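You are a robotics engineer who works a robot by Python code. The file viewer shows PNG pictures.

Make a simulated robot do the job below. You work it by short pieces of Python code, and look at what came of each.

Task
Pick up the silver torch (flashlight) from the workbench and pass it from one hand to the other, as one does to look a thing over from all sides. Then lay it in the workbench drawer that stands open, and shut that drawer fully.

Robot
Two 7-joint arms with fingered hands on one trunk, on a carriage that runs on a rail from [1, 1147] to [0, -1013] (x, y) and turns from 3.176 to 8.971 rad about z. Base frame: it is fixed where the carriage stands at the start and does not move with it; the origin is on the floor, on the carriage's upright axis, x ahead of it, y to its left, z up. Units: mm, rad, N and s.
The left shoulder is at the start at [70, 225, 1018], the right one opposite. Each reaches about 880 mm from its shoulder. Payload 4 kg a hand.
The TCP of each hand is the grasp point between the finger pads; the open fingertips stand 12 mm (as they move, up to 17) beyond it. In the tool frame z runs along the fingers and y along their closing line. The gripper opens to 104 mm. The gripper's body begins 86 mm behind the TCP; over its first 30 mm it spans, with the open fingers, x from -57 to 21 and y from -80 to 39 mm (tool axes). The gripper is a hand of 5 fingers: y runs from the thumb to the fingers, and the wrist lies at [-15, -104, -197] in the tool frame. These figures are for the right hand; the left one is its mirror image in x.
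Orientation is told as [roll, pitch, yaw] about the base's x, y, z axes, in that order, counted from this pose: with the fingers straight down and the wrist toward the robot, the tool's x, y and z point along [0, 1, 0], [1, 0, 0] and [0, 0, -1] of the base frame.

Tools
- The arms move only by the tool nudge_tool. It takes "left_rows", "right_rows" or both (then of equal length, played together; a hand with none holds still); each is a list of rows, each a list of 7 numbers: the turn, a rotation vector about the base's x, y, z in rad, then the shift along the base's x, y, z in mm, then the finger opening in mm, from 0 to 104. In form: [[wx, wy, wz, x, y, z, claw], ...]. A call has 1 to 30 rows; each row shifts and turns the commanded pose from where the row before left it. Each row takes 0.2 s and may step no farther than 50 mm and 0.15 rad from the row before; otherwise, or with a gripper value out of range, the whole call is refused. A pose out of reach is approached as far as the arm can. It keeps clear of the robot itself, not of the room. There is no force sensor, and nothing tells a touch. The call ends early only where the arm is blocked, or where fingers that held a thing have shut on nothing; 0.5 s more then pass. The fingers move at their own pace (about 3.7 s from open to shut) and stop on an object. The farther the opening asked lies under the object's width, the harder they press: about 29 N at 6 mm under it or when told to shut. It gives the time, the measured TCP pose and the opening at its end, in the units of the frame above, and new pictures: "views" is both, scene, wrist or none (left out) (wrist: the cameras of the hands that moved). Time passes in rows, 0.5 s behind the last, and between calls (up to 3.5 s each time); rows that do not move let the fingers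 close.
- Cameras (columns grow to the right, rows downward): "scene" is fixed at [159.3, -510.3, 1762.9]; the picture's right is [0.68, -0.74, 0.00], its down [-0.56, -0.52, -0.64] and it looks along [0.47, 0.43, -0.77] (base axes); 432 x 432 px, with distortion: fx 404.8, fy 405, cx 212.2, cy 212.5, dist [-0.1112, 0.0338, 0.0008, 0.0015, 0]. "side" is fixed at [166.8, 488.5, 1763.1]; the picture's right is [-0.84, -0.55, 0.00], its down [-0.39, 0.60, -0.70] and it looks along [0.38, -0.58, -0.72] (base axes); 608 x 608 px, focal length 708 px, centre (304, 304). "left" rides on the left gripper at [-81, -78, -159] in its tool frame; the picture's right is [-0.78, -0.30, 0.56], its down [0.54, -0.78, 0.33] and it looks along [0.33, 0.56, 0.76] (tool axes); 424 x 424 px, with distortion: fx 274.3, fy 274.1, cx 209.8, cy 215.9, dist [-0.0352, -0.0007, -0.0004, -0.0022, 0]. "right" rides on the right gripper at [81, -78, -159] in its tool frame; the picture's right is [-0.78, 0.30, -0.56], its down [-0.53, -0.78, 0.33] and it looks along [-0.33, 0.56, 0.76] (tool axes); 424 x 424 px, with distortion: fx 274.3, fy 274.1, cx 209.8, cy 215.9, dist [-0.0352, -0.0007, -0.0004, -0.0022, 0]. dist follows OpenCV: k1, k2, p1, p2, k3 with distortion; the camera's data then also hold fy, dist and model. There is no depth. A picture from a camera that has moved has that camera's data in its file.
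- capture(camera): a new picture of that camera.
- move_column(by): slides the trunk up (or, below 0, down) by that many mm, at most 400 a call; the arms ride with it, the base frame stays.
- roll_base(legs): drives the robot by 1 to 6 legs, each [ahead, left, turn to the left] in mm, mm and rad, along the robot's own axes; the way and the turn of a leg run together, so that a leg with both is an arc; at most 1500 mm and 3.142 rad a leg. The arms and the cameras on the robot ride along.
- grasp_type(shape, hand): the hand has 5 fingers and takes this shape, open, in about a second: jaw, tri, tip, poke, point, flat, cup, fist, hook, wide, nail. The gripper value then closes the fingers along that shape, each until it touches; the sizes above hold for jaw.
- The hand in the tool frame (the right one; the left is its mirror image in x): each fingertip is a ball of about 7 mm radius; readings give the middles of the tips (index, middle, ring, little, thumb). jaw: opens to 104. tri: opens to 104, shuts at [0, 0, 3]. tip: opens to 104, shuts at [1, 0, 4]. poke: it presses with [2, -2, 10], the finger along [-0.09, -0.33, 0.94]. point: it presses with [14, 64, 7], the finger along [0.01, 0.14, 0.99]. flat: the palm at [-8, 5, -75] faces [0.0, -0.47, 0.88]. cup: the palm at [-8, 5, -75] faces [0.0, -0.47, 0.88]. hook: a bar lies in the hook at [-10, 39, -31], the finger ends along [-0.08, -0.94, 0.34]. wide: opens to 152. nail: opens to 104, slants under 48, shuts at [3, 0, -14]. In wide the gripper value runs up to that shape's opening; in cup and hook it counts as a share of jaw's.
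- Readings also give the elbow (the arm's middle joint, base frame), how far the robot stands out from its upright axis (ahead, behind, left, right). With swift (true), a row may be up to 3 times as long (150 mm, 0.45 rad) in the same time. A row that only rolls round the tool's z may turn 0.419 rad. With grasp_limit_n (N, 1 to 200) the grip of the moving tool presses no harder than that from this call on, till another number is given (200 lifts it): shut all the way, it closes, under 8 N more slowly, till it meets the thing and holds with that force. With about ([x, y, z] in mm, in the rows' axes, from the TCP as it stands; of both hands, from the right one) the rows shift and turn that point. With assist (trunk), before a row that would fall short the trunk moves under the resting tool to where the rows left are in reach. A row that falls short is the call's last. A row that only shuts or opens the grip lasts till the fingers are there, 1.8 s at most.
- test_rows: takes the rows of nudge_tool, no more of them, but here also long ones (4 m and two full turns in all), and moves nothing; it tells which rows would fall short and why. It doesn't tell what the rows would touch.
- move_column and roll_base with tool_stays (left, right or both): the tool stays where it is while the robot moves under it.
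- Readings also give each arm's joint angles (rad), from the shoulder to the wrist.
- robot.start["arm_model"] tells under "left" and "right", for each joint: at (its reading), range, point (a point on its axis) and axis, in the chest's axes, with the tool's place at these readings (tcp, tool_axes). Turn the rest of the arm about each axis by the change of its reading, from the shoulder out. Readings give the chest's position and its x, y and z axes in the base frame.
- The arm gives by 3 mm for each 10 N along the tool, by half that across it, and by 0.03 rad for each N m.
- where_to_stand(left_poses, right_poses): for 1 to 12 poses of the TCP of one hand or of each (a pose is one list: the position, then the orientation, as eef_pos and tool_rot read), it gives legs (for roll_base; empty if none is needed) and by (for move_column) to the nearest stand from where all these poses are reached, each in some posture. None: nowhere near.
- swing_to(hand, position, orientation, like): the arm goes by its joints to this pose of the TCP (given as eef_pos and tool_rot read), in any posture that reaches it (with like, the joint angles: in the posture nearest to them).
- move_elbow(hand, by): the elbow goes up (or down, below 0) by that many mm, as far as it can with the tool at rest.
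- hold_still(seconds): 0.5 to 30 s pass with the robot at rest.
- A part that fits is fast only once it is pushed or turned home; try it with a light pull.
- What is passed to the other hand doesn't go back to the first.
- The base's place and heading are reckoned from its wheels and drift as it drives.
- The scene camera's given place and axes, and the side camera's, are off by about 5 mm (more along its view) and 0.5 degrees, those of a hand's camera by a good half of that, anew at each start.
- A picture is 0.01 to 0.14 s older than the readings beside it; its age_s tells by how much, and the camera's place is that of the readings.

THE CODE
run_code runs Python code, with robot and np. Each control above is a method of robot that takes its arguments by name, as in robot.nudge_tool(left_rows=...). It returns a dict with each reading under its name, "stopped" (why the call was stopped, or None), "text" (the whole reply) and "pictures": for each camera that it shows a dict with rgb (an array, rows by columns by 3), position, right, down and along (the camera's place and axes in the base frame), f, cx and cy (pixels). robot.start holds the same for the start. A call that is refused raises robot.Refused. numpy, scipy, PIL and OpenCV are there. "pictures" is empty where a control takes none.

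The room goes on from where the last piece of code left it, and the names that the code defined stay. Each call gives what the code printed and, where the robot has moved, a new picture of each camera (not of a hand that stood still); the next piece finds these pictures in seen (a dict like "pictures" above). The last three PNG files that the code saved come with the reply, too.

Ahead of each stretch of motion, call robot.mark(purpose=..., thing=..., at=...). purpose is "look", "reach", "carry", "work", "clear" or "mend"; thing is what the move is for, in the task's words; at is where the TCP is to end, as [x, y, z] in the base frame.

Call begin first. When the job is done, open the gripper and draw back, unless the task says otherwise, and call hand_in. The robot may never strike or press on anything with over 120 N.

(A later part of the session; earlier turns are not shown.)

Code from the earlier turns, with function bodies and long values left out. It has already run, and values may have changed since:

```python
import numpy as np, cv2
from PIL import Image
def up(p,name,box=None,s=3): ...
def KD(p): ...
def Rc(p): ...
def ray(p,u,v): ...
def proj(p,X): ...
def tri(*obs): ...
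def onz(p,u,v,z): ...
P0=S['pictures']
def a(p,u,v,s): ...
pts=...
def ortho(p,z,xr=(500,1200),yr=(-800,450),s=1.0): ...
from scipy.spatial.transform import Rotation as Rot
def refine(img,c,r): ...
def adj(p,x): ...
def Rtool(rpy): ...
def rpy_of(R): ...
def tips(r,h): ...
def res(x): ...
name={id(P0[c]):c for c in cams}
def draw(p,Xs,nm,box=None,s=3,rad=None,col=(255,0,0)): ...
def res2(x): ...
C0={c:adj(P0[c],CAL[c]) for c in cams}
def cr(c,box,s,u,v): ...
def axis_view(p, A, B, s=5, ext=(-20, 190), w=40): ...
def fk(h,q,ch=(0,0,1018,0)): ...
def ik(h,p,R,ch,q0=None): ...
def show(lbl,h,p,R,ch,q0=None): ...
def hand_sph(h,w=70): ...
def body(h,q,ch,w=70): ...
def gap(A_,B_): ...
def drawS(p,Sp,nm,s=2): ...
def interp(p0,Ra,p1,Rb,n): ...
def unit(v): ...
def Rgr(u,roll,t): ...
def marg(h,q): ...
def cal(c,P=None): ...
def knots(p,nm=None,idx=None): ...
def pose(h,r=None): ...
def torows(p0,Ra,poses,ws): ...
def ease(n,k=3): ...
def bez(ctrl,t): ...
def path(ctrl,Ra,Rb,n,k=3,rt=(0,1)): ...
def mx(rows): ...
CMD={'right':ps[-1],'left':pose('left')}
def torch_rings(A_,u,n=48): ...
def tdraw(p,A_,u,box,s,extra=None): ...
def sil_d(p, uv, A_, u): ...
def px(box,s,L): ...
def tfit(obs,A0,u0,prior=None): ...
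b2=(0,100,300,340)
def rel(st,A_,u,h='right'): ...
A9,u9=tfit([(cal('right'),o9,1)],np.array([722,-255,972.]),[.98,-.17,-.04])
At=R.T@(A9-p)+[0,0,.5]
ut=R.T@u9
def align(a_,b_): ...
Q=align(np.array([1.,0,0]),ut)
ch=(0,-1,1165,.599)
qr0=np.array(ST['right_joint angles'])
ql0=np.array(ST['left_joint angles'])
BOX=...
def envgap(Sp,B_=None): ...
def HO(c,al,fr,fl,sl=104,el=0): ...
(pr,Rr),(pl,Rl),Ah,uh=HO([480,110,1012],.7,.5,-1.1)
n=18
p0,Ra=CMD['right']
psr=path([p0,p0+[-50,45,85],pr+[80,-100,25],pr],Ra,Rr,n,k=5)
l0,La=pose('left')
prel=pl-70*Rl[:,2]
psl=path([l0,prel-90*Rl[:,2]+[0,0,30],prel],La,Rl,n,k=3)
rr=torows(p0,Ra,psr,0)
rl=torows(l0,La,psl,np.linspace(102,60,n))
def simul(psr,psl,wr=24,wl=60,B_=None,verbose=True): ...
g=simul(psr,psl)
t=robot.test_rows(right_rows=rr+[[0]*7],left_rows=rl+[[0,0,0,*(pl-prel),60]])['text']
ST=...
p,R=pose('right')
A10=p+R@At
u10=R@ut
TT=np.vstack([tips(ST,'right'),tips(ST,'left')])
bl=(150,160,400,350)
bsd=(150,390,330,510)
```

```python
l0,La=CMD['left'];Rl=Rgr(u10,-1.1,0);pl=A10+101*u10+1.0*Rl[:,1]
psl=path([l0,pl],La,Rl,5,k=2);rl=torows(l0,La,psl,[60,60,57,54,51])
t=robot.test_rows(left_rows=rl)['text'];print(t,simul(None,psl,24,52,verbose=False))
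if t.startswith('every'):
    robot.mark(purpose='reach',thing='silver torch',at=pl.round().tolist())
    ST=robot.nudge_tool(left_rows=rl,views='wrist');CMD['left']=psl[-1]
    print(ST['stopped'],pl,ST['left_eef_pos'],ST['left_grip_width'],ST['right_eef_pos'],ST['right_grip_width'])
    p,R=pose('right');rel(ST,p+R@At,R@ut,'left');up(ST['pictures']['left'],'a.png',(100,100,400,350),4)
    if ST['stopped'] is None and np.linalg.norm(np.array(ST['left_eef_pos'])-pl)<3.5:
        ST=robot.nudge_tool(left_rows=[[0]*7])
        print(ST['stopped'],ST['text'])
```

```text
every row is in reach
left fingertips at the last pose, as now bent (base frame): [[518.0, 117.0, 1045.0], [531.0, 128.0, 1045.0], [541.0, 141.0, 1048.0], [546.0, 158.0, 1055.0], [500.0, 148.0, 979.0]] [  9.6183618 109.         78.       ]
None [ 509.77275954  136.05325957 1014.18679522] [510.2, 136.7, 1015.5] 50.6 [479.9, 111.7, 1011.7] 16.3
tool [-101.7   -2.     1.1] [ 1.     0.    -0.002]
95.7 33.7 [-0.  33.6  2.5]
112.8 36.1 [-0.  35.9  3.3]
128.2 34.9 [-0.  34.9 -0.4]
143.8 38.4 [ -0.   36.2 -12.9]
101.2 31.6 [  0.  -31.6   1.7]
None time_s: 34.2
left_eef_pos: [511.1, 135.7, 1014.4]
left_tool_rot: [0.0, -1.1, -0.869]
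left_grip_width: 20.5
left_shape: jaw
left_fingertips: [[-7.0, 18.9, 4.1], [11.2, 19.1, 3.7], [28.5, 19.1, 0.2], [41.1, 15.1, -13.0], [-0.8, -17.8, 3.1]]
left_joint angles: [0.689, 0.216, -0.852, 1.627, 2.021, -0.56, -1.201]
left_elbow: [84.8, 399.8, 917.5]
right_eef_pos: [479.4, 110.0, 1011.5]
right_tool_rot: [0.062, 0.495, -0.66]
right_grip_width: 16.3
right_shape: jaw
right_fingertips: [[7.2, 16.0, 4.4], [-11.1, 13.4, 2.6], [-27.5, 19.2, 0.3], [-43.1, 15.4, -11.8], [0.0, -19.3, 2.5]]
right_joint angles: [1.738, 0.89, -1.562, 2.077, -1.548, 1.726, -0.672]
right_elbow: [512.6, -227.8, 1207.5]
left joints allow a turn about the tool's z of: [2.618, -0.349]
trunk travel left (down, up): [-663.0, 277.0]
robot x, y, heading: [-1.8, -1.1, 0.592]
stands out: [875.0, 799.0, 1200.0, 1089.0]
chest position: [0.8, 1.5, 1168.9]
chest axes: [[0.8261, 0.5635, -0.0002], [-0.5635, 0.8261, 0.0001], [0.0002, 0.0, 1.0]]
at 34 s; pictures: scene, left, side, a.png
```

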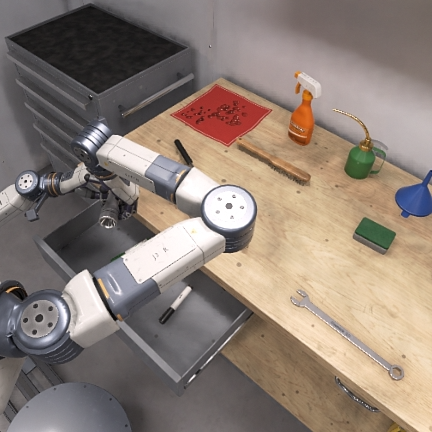

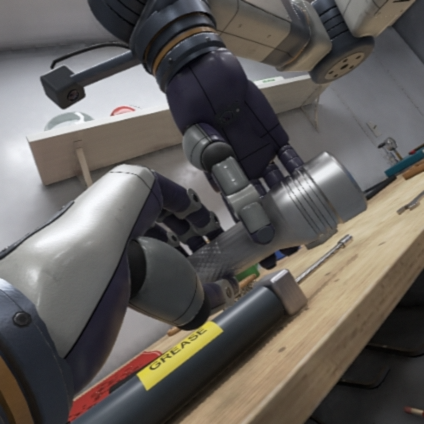

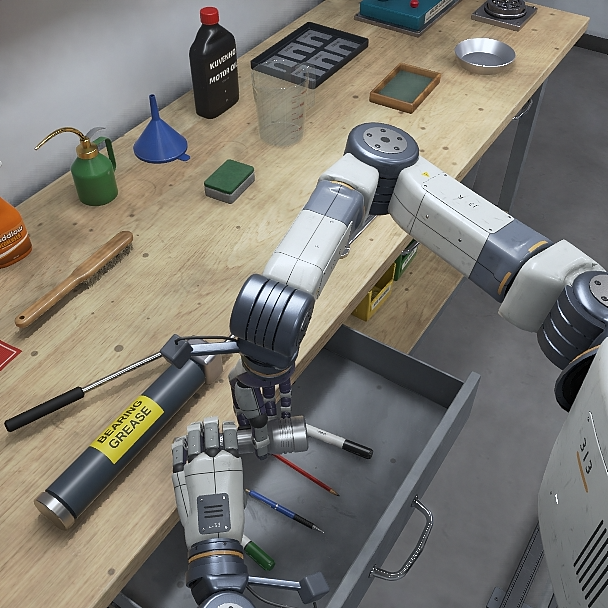

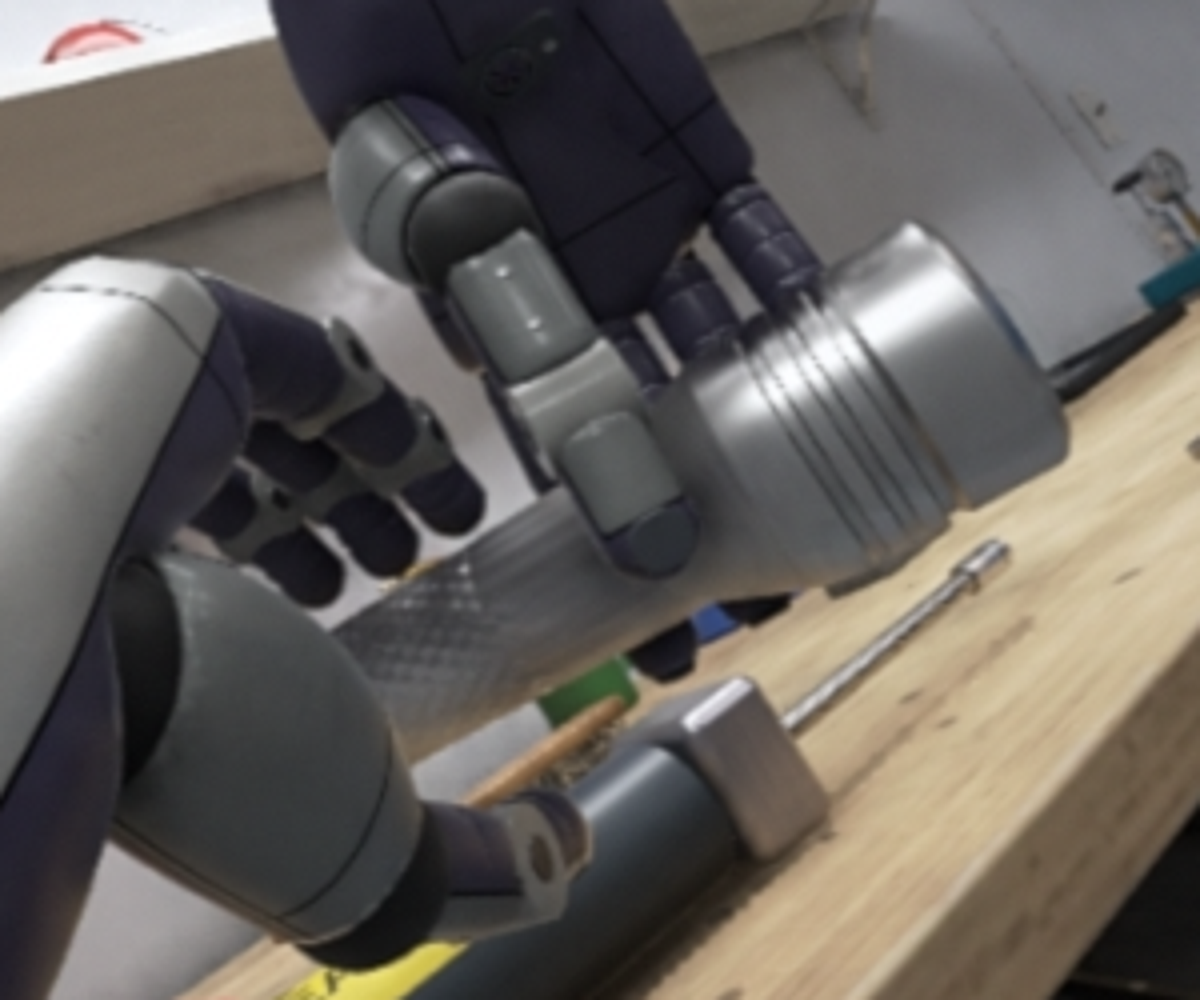

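```python
P11=dict(seen);ST11=ST
r=robot.capture(camera='right');up(r['pictures']['right'],'a.png',b2,4);up(seen['left'],'b.png',(100,100,400,350),4)
print(r.get('left_grip_width'),r.get('left_fingertips'))
```

```text
None None
at 34 s; pictures: a.png, b.png
```

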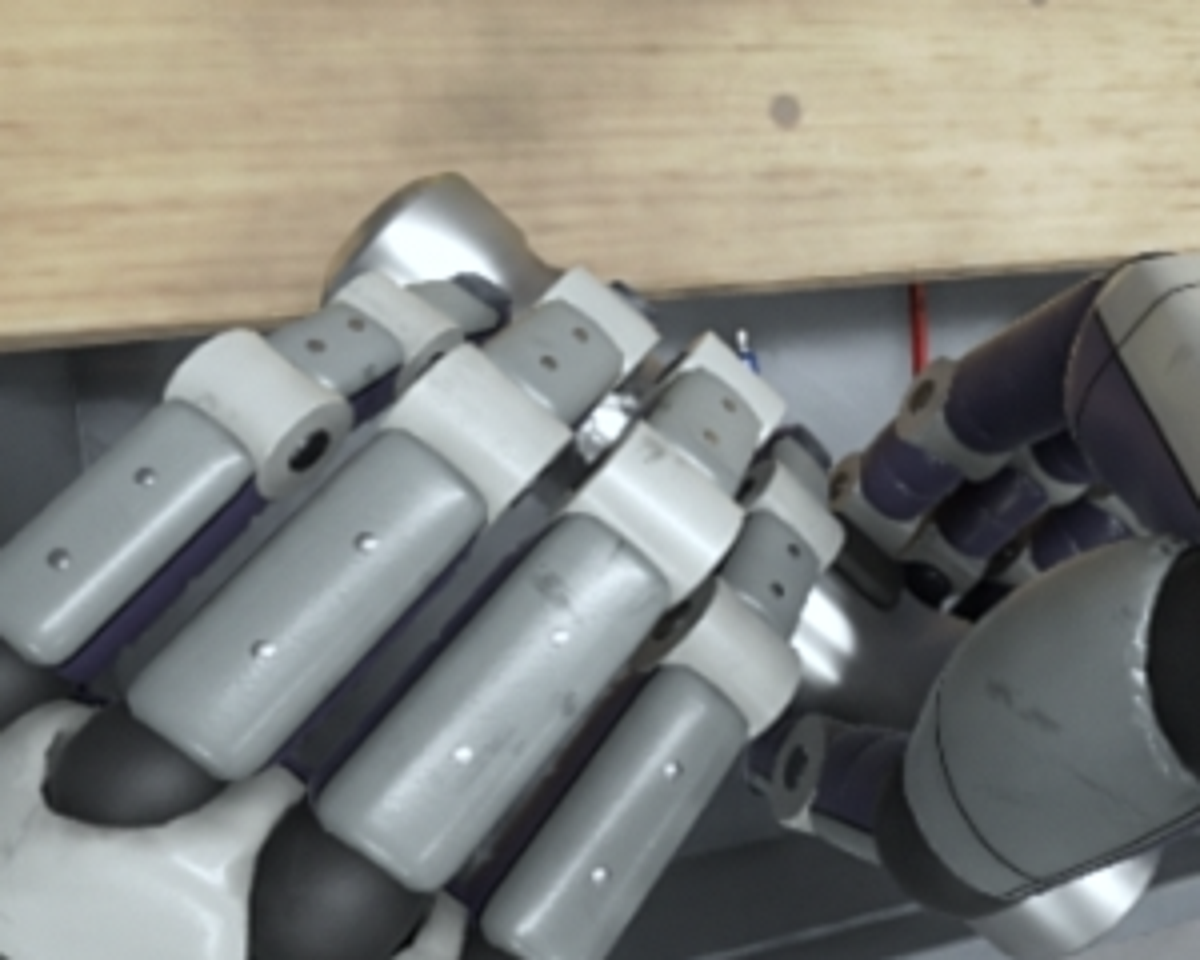

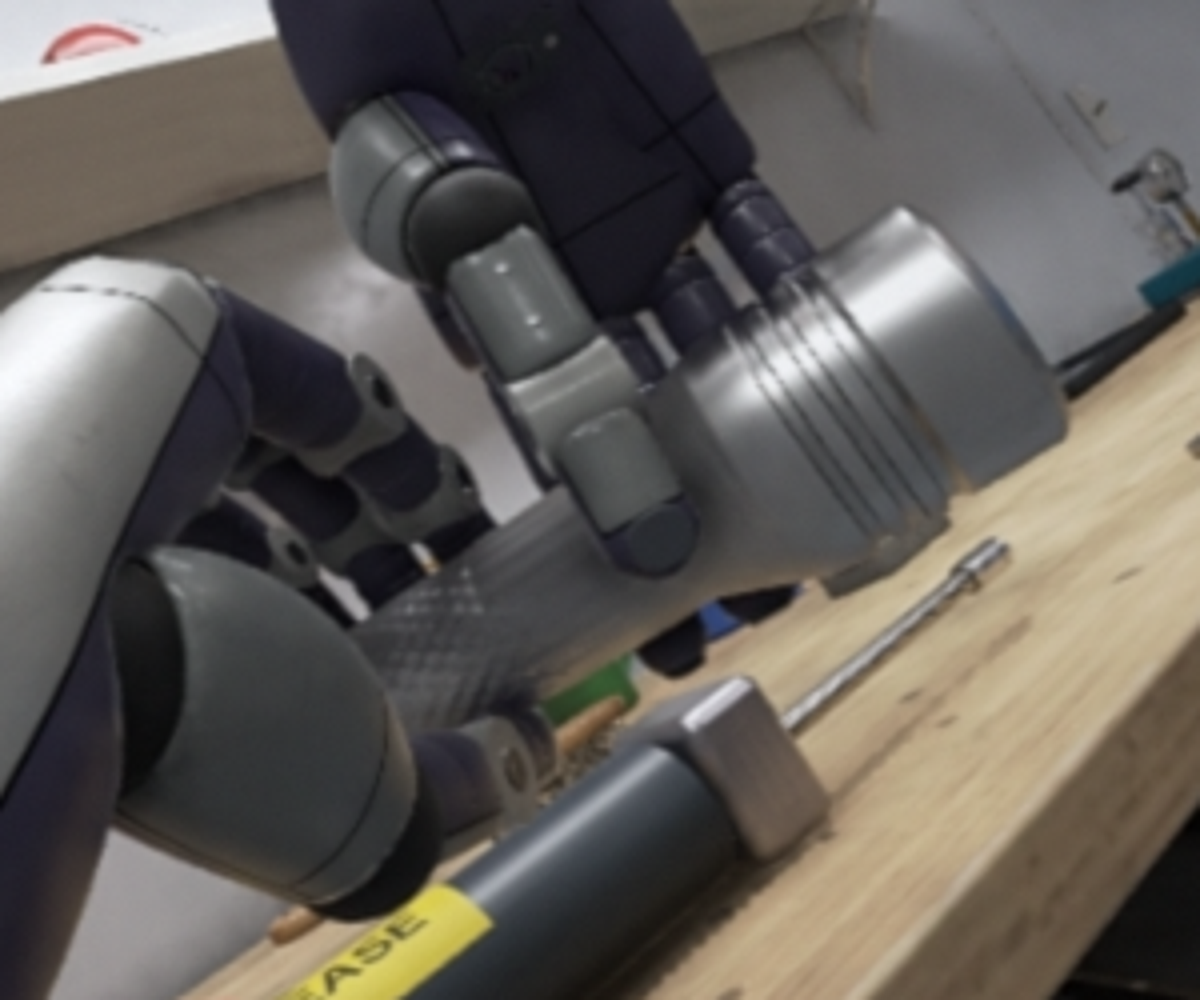

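```python
p0,Ra=CMD['right'];park=np.array([550,-100,1120.])
psr=path([p0,p0-95*Ra[:,2]-10*u10,park],Ra,Ra,9,k=3);rr=torows(p0,Ra,psr,np.linspace(62,80,9))
t=robot.test_rows(right_rows=rr)['text'];g=simul(psr,None,65,24,verbose=False);print(t,g,mx(rr))
if t.startswith('every') and g[0]>5:
    robot.mark(purpose='clear',thing='silver torch',at=park.tolist())
    ST=robot.nudge_tool(right_rows=[[0,0,0,0,0,0,58]],views='wrist')
    print(ST['stopped'],ST['left_grip_width'],ST['left_fingertips'],ST['right_grip_width'])
    if 16<ST['left_grip_width']<26 and ST['right_grip_width']>50:
        ST=robot.nudge_tool(right_rows=rr);CMD['right']=psr[-1];print(ST['stopped'],ST['text'])
    r=robot.capture(camera='left');PL12=r['pictures']['left'];up(PL12,'a.png',(100,100,400,350),4)
```

```text
every row is in reach
right fingertips at the last pose, as now bent (base frame): [[564.0, -101.0, 1109.0], [552.0, -114.0, 1110.0], [546.0, -130.0, 1109.0], [537.0, -144.0, 1121.0], [536.0, -88.0, 1126.0]] [18.78456871 98.         86.        ] (np.float64(0.0), np.float64(44.0))
None 19.6 [[-7.5, 18.2, 4.0], [10.2, 18.7, 3.1], [28.5, 19.1, 0.2], [42.0, 15.3, -12.3], [-0.7, -18.9, 3.2]] 58.0
None time_s: 37.8
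left_eef_pos: [510.8, 135.4, 1014.2]
left_tool_rot: [0.002, -1.098, -0.871]
left_grip_width: 19.4
left_shape: jaw
left_fingertips: [[-7.5, 18.2, 4.0], [10.2, 18.7, 3.1], [26.6, 18.6, -0.1], [42.0, 15.3, -12.3], [-0.7, -18.9, 3.2]]
left_joint angles: [0.691, 0.218, -0.853, 1.63, 2.019, -0.559, -1.199]
left_elbow: [81.4, 399.4, 918.7]
right_eef_pos: [549.8, -97.9, 1119.6]
right_tool_rot: [0.065, 0.495, -0.66]
right_grip_width: 78.9
right_shape: jaw
right_fingertips: [[6.4, 47.0, 4.2], [-10.3, 46.8, 4.0], [-27.5, 47.8, 0.4], [-42.2, 46.5, -13.5], [0.4, -48.5, 3.3]]
right_joint angles: [1.937, 1.422, -1.405, 2.0, -1.457, 2.016, -1.274]
right_elbow: [424.3, -384.3, 1196.7]
right joints allow a turn about the tool's z of: [0.0, -1.571]
trunk travel left (down, up): [-663.0, 277.0]
robot x, y, heading: [-1.8, -1.1, 0.592]
stands out: [875.0, 799.0, 1200.0, 1089.0]
chest position: [0.8, 1.2, 1168.5]
chest axes: [[0.8261, 0.5635, 0.0], [-0.5635, 0.8261, 0.0003], [0.0001, -0.0002, 1.0]]
at 38 s; pictures: scene, right, side, a.png
```

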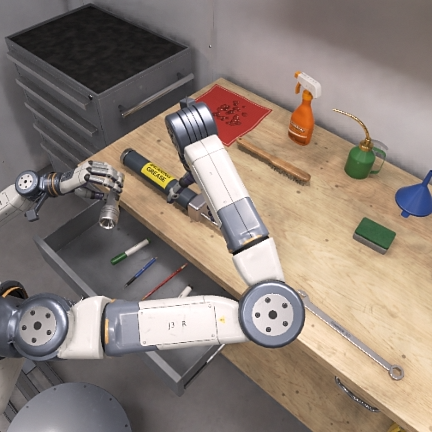

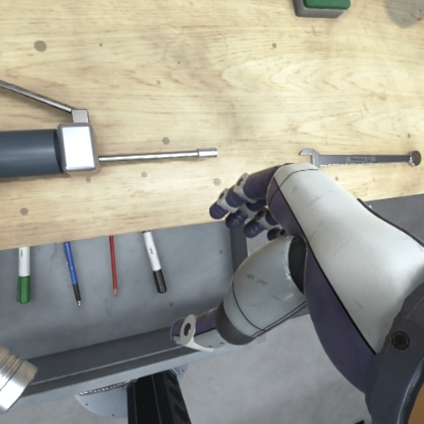

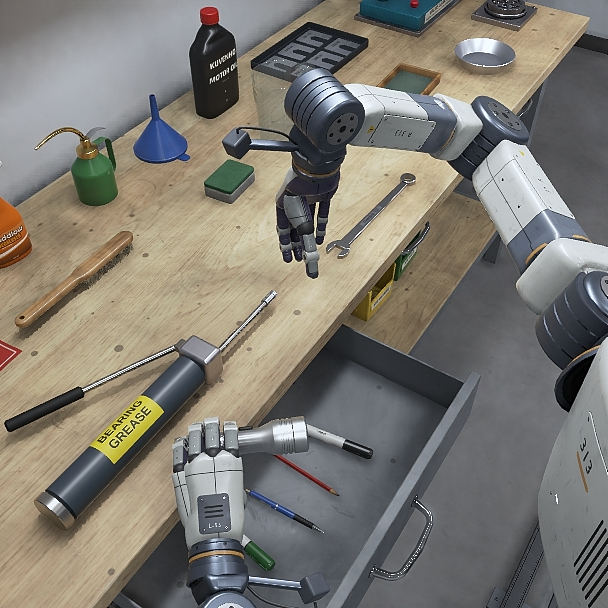

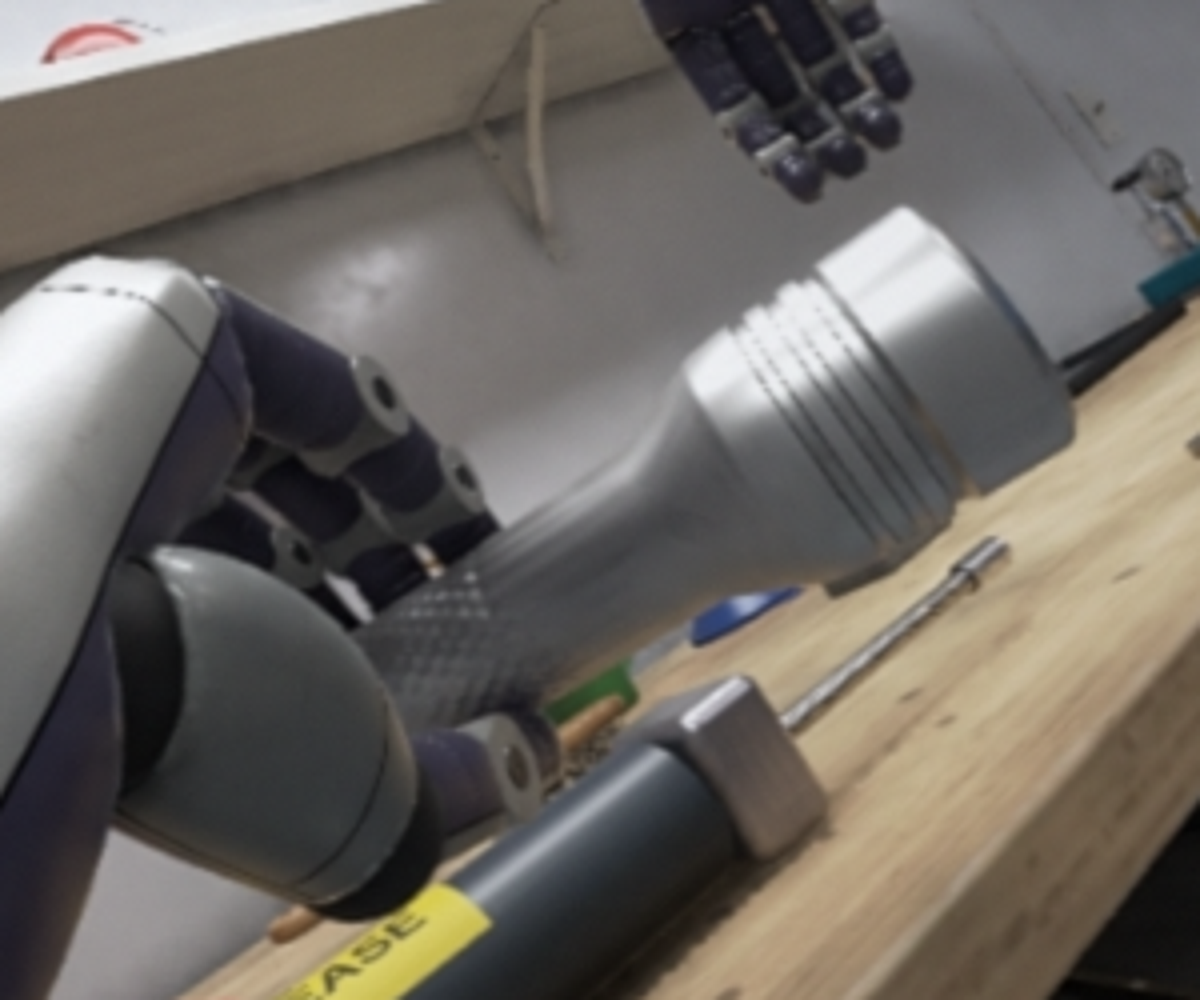

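```python
Al=np.array([-101.5,-.5,0]);ul=np.array([1.,0,0])
def torch_sph(p,R): return np.array([[*(p+R@(Al+s*ul)),r] for s,r in ((15,26),(35,22),(60,15),(90,15),(120,15),(152,18))])
l0,La=CMD['left'];Rp=Rgr([1,0,-.045],0,0);place=np.array([464,222,761.]);above=place+[0,0,26]
psl=path([l0,[470,205,965],[462,222,900],above],La,Rp,19,k=4,rt=(0,.72));rl=torows(l0,La,psl,0);print(mx(rl))
g=simul(None,psl,80,24);print([envgap(torch_sph(*x)) for x in psl])
t=robot.test_rows(left_rows=rl+[[0,0,0,0,0,-28,0]])['text'];print(t)
```

```text
(np.float64(0.113), np.float64(19.1))
0 0 0 gap 204 ('bench', 183) ('front', 83) [ 1.9  1.4 -1.4  2.  -1.5  2.  -1.3] [ 0.6  0.2 -0.8  1.6  1.9 -0.7 -1.1]
1 0 0 gap 210 ('bench', 183) ('front', 89) [ 1.9  1.4 -1.4  2.  -1.5  2.  -1.3] [ 0.6  0.2 -0.7  1.6  1.8 -0.7 -1.1]
2 0 0 gap 219 ('bench', 183) ('bench', 95) [ 1.9  1.4 -1.4  2.  -1.5  2.  -1.3] [ 0.7  0.2 -0.7  1.6  1.8 -0.8 -1.1]
3 0 0 gap 230 ('bench', 183) ('bench', 92) [ 1.9  1.4 -1.4  2.  -1.5  2.  -1.3] [ 0.7  0.2 -0.8  1.6  1.8 -0.9 -1.1]
4 0 0 gap 241 ('bench', 183) ('bench', 89) [ 1.9  1.4 -1.4  2.  -1.5  2.  -1.3] [ 0.8  0.2 -0.8  1.5  1.8 -1.  -1.1]
5 0 0 gap 252 ('bench', 183) ('bench', 84) [ 1.9  1.4 -1.4  2.  -1.5  2.  -1.3] [ 0.9  0.3 -0.8  1.5  1.8 -1.1 -1.1]
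6 0 0 gap 262 ('bench', 183) ('bench', 75) [ 1.9  1.4 -1.4  2.  -1.5  2.  -1.3] [ 0.9  0.3 -0.9  1.5  1.8 -1.1 -1.1]
7 0 0 gap 270 ('bench', 183) ('bench', 66) [ 1.9  1.4 -1.4  2.  -1.5  2.  -1.3] [ 1.   0.3 -1.   1.4  1.8 -1.2 -1.1]
8 0 0 gap 278 ('bench', 183) ('bench', 59) [ 1.9  1.4 -1.4  2.  -1.5  2.  -1.3] [ 1.1  0.3 -1.   1.4  1.8 -1.2 -1.1]
9 0 0 gap 284 ('bench', 183) ('bench', 51) [ 1.9  1.4 -1.4  2.  -1.5  2.  -1.3] [ 1.1  0.2 -1.1  1.3  1.9 -1.3 -1.1]
10 0 0 gap 289 ('bench', 183) ('bench', 42) [ 1.9  1.4 -1.4  2.  -1.5  2.  -1.3] [ 1.2  0.2 -1.2  1.3  1.9 -1.3 -1.2]
11 0 0 gap 294 ('bench', 183) ('bench', 39) [ 1.9  1.4 -1.4  2.  -1.5  2.  -1.3] [ 1.2  0.2 -1.3  1.2  1.9 -1.3 -1.2]
12 0 0 gap 301 ('bench', 183) ('bench', 38) [ 1.9  1.4 -1.4  2.  -1.5  2.  -1.3] [ 1.3  0.1 -1.4  1.2  1.8 -1.4 -1.2]
13 0 0 gap 313 ('bench', 183) ('bench', 38) [ 1.9  1.4 -1.4  2.  -1.5  2.  -1.3] [ 1.2  0.1 -1.4  1.1  1.8 -1.4 -1.2]
14 0 0 gap 326 ('bench', 183) ('bench', 36) [ 1.9  1.4 -1.4  2.  -1.5  2.  -1.3] [ 1.2  0.1 -1.4  1.1  1.8 -1.4 -1.3]
15 0 0 gap 338 ('bench', 183) ('bench', 29) [ 1.9  1.4 -1.4  2.  -1.5  2.  -1.3] [ 1.2  0.1 -1.4  1.1  1.8 -1.4 -1.3]
16 0 0 gap 338 ('bench', 183) ('bench', 28) [ 1.9  1.4 -1.4  2.  -1.5  2.  -1.3] [ 1.1  0.1 -1.4  1.1  1.8 -1.3 -1.3]
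17 0 0 gap 338 ('bench', 183) ('bench', 28) [ 1.9  1.4 -1.4  2.  -1.5  2.  -1.3] [ 1.1  0.1 -1.4  1.   1.8 -1.3 -1.3]
18 0 0 gap 338 ('bench', 183) ('floor', 28) [ 1.9  1.4 -1.4  2.  -1.5  2.  -1.3] [ 1.1  0.1 -1.4  1.   1.7 -1.3 -1.3]
[('bench', 95), ('bench', 92), ('bench', 86), ('bench', 78), ('bench', 69), ('bench', 60), ('bench', 51), ('bench', 42), ('bench', 33), ('bench', 26), ('bench', 22), ('bench', 23), ('bench', 24), ('front', 24), ('front', 22), ('front', 22), ('front', 22), ('front', 23), ('floor', 21)]
every row is in reach
left fingertips at the last pose, as now bent (base frame): [[456.0, 204.0, 755.0], [473.0, 203.0, 754.0], [490.0, 203.0, 758.0], [506.0, 207.0, 769.0], [462.0, 241.0, 756.0]]
at 38 s; pictures: scene, side
```

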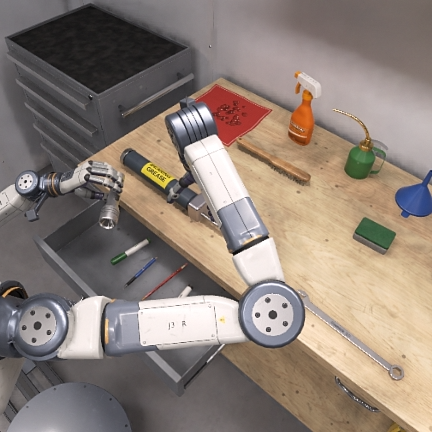

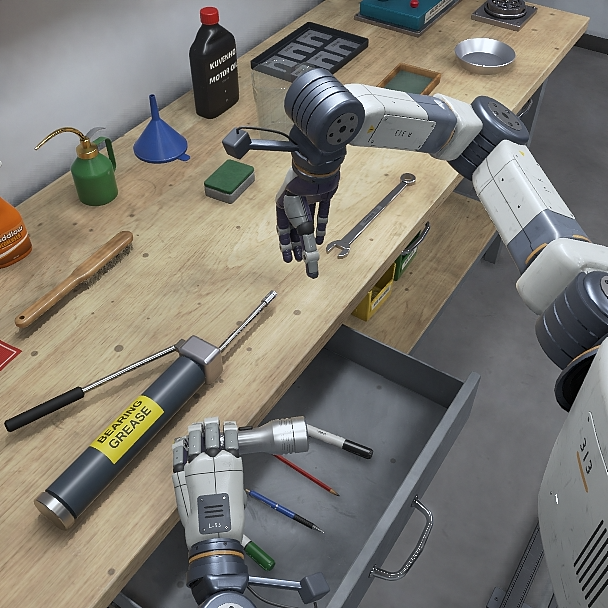

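```python
robot.mark(purpose='carry',thing='silver torch',at=place.tolist())
ST=robot.nudge_tool(left_rows=rl,views='wrist');CMD['left']=psl[-1];print(ST['stopped'],ST['text'])
p,R=pose('left')
Image.fromarray(tdraw(cal('left',ST['pictures']),p+R@Al,R@ul,(0,0,424,424),3,tips(ST,'left'))).save('a.png')
```

```text
None time_s: 42.8
left_eef_pos: [463.1, 222.6, 787.4]
left_tool_rot: [-0.042, 0.001, -1.572]
left_grip_width: 19.0
left_shape: jaw
left_fingertips: [[-4.2, 19.2, 3.5], [10.6, 18.6, 4.0], [28.1, 16.5, 1.3], [42.2, 14.1, -12.2], [-0.7, -17.9, 3.6]]
left_joint angles: [1.126, 0.091, -1.375, 1.026, 1.759, -1.33, -1.353]
left_elbow: [179.6, 408.5, 1025.4]
right_eef_pos: [549.0, -97.4, 1118.9]
right_tool_rot: [0.065, 0.493, -0.66]
right_grip_width: 78.9
right_shape: jaw
right_fingertips: [[6.4, 47.0, 4.2], [-10.3, 46.8, 4.0], [-27.5, 47.8, 0.4], [-42.2, 46.5, -13.5], [0.4, -48.5, 3.3]]
right_joint angles: [1.937, 1.421, -1.405, 2.002, -1.459, 2.016, -1.272]
right_elbow: [427.8, -387.0, 1195.3]
left joints allow a turn about the tool's z of: [0.698, -3.665]
trunk travel left (down, up): [-663.0, 277.0]
robot x, y, heading: [-1.8, -1.1, 0.592]
stands out: [875.0, 799.0, 1200.0, 1089.0]
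chest position: [0.8, 1.5, 1168.7]
chest axes: [[0.8261, 0.5635, -0.0002], [-0.5635, 0.8261, 0.0001], [0.0002, 0.0001, 1.0]]
at 43 s; pictures: scene, left, side, a.png
```

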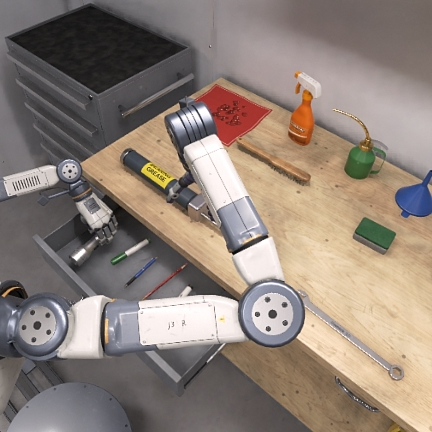

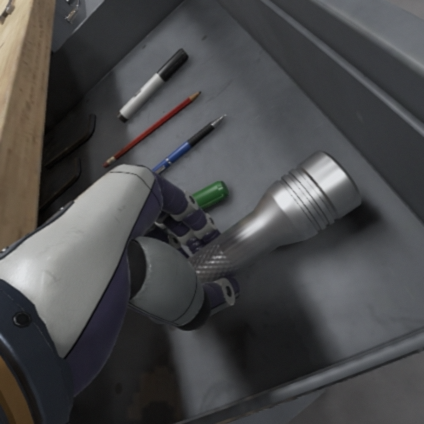

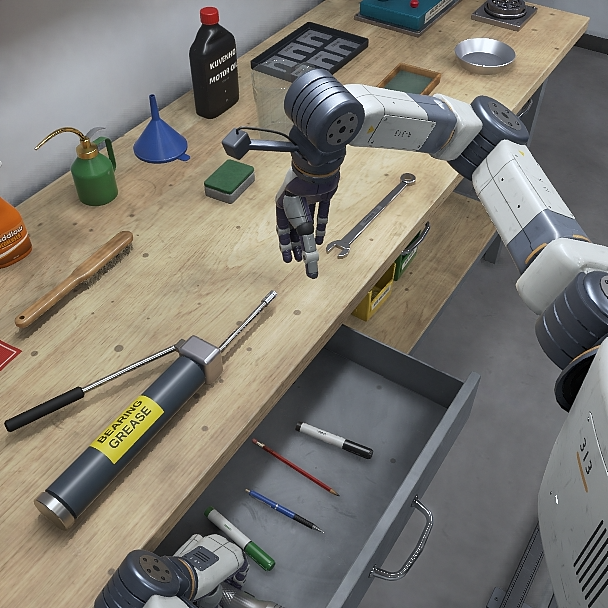

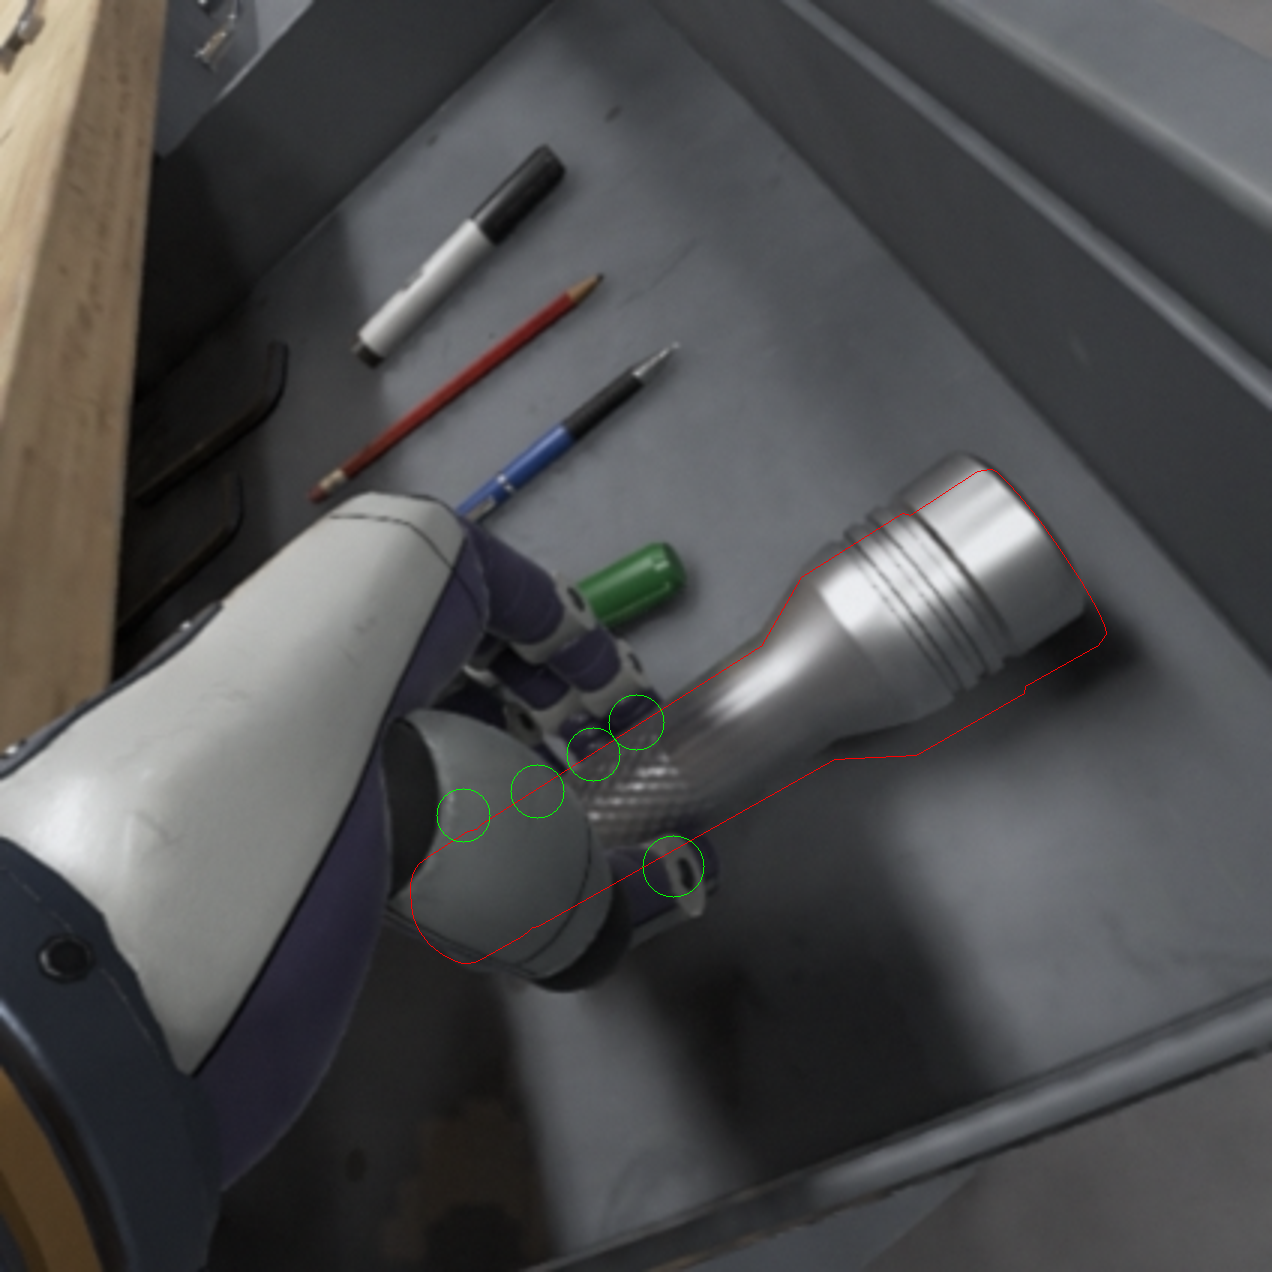

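```python
P13=dict(seen);ST13=ST;L=cal('left')
zs=[]
for k,uv,dz in (('penciltip',(604,275),3.5),('dr_spot',(611,114),0),('bluetip',(679,344),4)):
    X,e=tri(a(L,*uv,3),*[(C0[name[id(p_)]],u_,w_) for p_,u_,w_ in pts[k]]);print(k,X,e);zs.append(X[2]-dz)
FZ=float(np.mean(zs));print('floor',FZ,'inner front',onz(*a(L,900,275,3),FZ),onz(*a(L,1200,595,3),FZ))
if 738<FZ<750:
    place=np.array([465,222,FZ+16.3]);l0,La=CMD['left'];psl=path([l0,place],La,La,6,k=3);rl=torows(l0,La,psl,0)
    ST=robot.nudge_tool(left_rows=rl,views='wrist');CMD['left']=psl[-1]
    print(ST['stopped'],place,ST['left_eef_pos'],ST['left_tool_rot'],ST['left_grip_width'],ST['left_fingertips'])
    up(ST['pictures']['left'],'a.png',None,3)
```

```text
penciltip [421.5 -11.4 747.2] [2.2, 1.6, 0.7]
dr_spot [ 381.  -116.4  744. ] [0.9, 0.7, 0.5]
bluetip [410.3  53.8 747.8] [3.4, 3.5, 0.7]
floor 743.8333333333334 inner front [335.1  88.  743.8] [333.2 229.1 743.8]
None [465.         222.         760.13333333] [463.6, 220.7, 763.5] [-0.042, -0.001, -1.57] 19.4 [[-7.1, 18.1, 4.4], [10.3, 17.4, 3.4], [27.2, 18.4, 0.7], [42.1, 13.9, -13.1], [-1.0, -18.3, 2.9]]
at 44 s; pictures: scene, left, side, a.png
```

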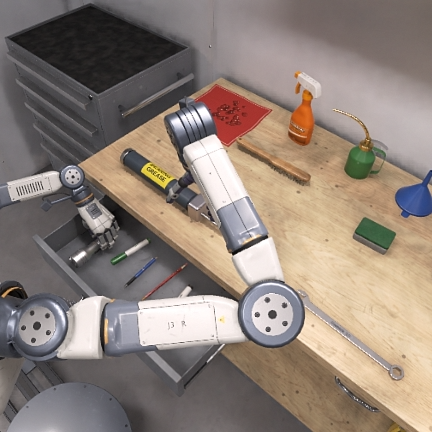

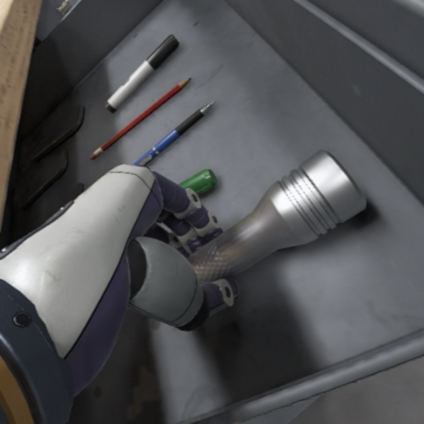

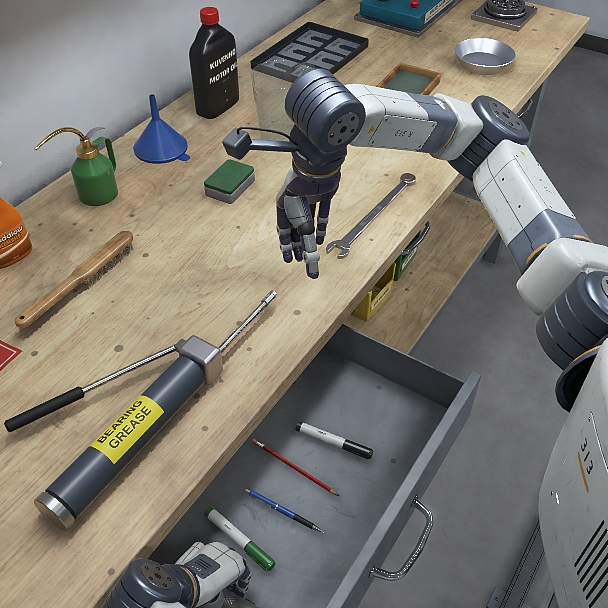

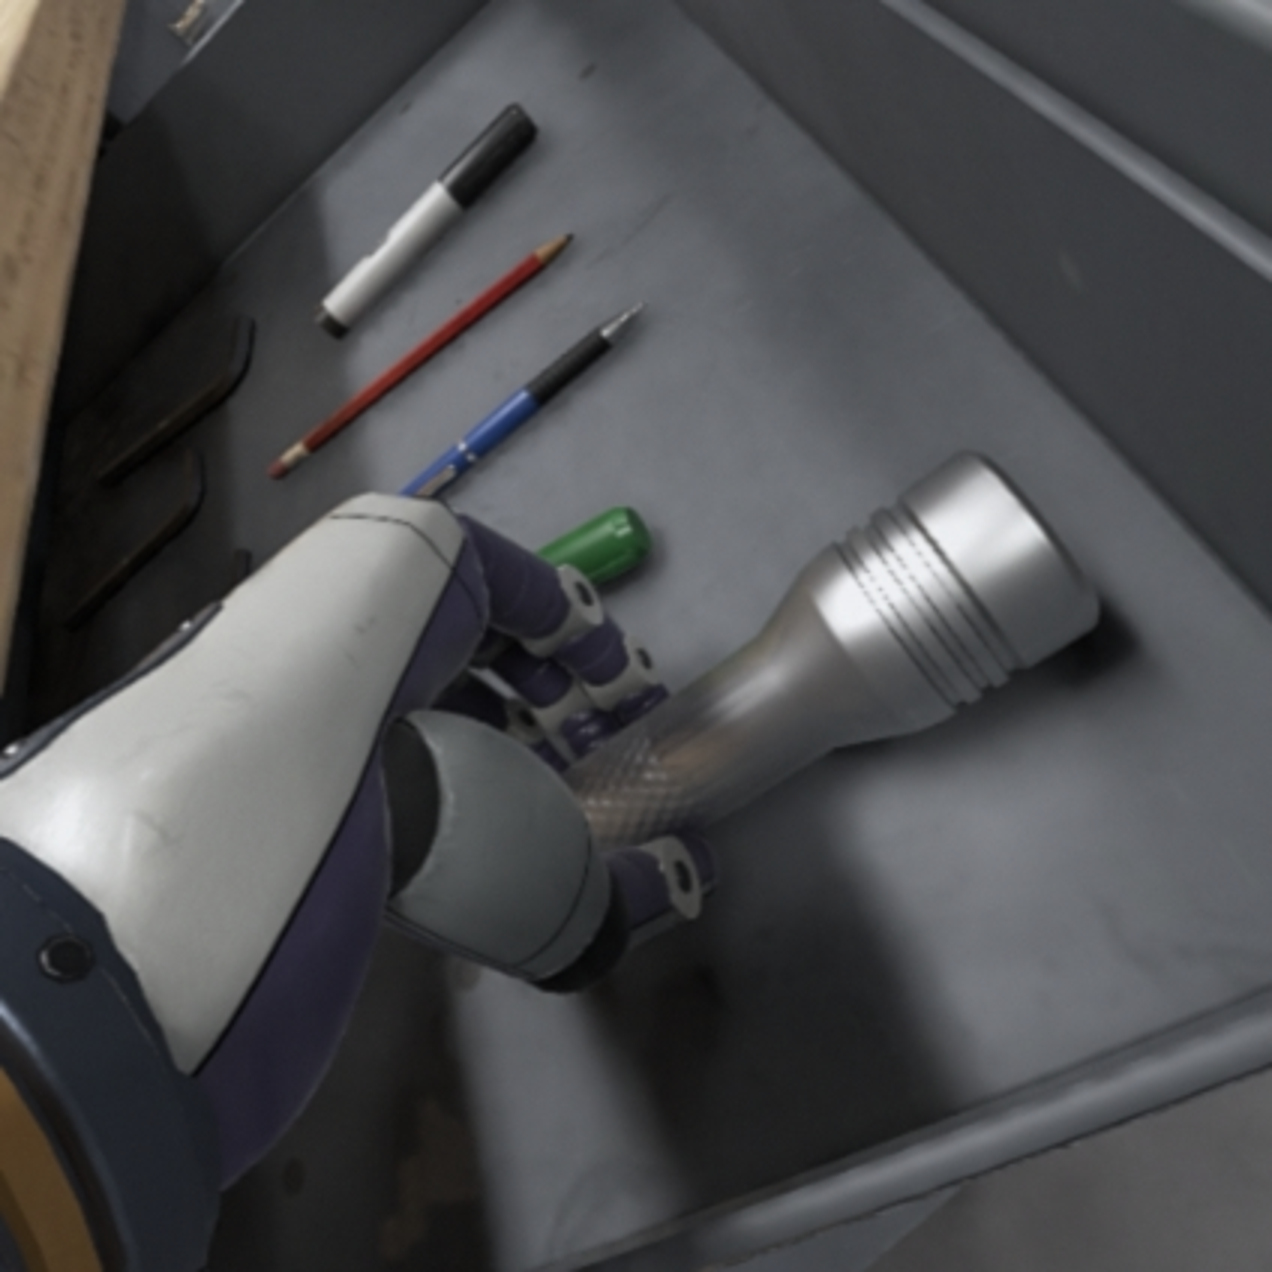

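```python
P14=dict(seen);ST14=ST
up(P13['left'],'a.png',(30,0,130,70),10);up(P0['scene'],'b.png',(320,360,400,425),10);up(P0['side'],'c.png',(385,210,445,270),12)
l0,La=CMD['left'];Rq=Rtool([0,-.8,-.35]);start=np.array([245,215,745.])
ps1=path([l0,l0+[0,0,95]],La,La,5,k=1)
ps1=[(l0+[0,0,z],La) for z in (8,24,48,74,100)]
n=17;rv=Rot.from_matrix(Rq@La.T).as_rotvec();v=np.minimum(np.arange(n,0,-1)/3,1);ts=np.cumsum(v)/v.sum()
ctrl=[l0+[0,0,100],[462,228,975],[235,250,1040],[235,225,860],start]
ps2=[(bez(ctrl,t),Rot.from_rotvec(rv*np.clip((t-.06)/.8,0,1)).as_matrix()@La) for t in ts]
psl=ps1+ps2;ws=[46]*5+list(np.clip(np.linspace(44,112,n),46,104));rl=torows(l0,La,psl,ws);print(mx(rl))
ql=np.array(ST['left_joint angles']);ch=(0.8,1.5,1168.7,.599)
for (p,R),w in zip(psl,ws):
    ql,e=ik('left',p,R,ch,ql);b=body('left',ql,ch,w);print(p.round(),round(e),envgap(b),'axis',round((np.hypot(b[:30,0],b[:30,1])-b[:30,3]).min()),ql.round(2))
print(robot.test_rows(left_rows=rl+[[0,0,0,335,0,0,104]])['text'])
```

```text
(np.float64(0.113), np.float64(31.5))
[465. 222. 768.] 0 ('floor', 9) axis 466 [ 1.09  0.07 -1.36  0.98  1.73 -1.33 -1.39]
[465. 222. 784.] 0 ('floor', 25) axis 466 [ 1.11  0.08 -1.36  1.01  1.74 -1.34 -1.36]
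[465. 222. 808.] 0 ('bench', 27) axis 466 [ 1.15  0.1  -1.36  1.06  1.77 -1.35 -1.31]
[465. 222. 834.] 0 ('bench', 35) axis 466 [ 1.2   0.11 -1.37  1.11  1.8  -1.37 -1.27]
[465. 222. 860.] 0 ('bench', 37) axis 466 [ 1.24  0.13 -1.37  1.14  1.83 -1.38 -1.23]
[459. 224. 887.] 0 ('bench', 46) axis 463 [ 1.28  0.16 -1.37  1.21  1.86 -1.39 -1.19]
[446. 226. 911.] 0 ('bench', 63) axis 443 [ 1.27  0.26 -1.31  1.37  1.85 -1.32 -1.07]
[427. 228. 931.] 0 ('bench', 90) axis 420 [ 1.22  0.37 -1.24  1.55  1.82 -1.25 -0.95]
[404. 231. 946.] 0 ('front', 98) axis 394 [ 1.17  0.48 -1.18  1.72  1.78 -1.18 -0.83]
[379. 232. 955.] 0 ('front', 90) axis 367 [ 1.09  0.58 -1.11  1.88  1.72 -1.11 -0.73]
[353. 234. 959.] 0 ('front', 84) axis 341 [ 0.99  0.68 -1.04  2.03  1.66 -1.02 -0.63]
[329. 234. 957.] 0 ('front', 78) axis 317 [ 0.87  0.78 -0.97  2.16  1.58 -0.93 -0.55]
[307. 234. 949.] 0 ('front', 72) axis 294 [ 0.73  0.87 -0.92  2.27  1.49 -0.81 -0.49]
[287. 234. 936.] 0 ('front', 69) axis 272 [ 0.57  0.96 -0.87  2.36  1.38 -0.67 -0.45]
[271. 232. 917.] 0 ('front', 70) axis 252 [ 0.4   1.02 -0.85  2.41  1.24 -0.5  -0.4 ]
[258. 230. 894.] 0 ('front', 61) axis 232 [ 0.21  1.05 -0.83  2.41  1.05 -0.34 -0.33]
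[250. 227. 867.] 0 ('front', 41) axis 213 [ 0.    1.03 -0.78  2.38  0.86 -0.19 -0.27]
[245. 224. 837.] 0 ('front', 22) axis 194 [-0.18  0.95 -0.73  2.31  0.74 -0.06 -0.26]
[242. 221. 806.] 0 ('front', 14) axis 179 [-0.25  0.89 -0.75  2.21  0.75  0.07 -0.35]
[243. 218. 775.] 0 ('front', 12) axis 176 [-0.17  0.89 -0.88  2.12  0.79  0.17 -0.4 ]
[244. 216. 755.] 0 ('front', 11) axis 174 [-0.11  0.88 -0.97  2.05  0.83  0.23 -0.44]
[245. 215. 745.] 0 ('front', 10) axis 174 [-0.07  0.88 -1.02  2.01  0.86  0.26 -0.46]
every row is in reach
left fingertips at the last pose, as now bent (base frame): [[592.0, 204.0, 755.0], [597.0, 219.0, 755.0], [601.0, 236.0, 757.0], [594.0, 255.0, 764.0], [570.0, 219.0, 730.0]]
at 44 s; pictures: scene, side, a.png, b.png, c.png
```

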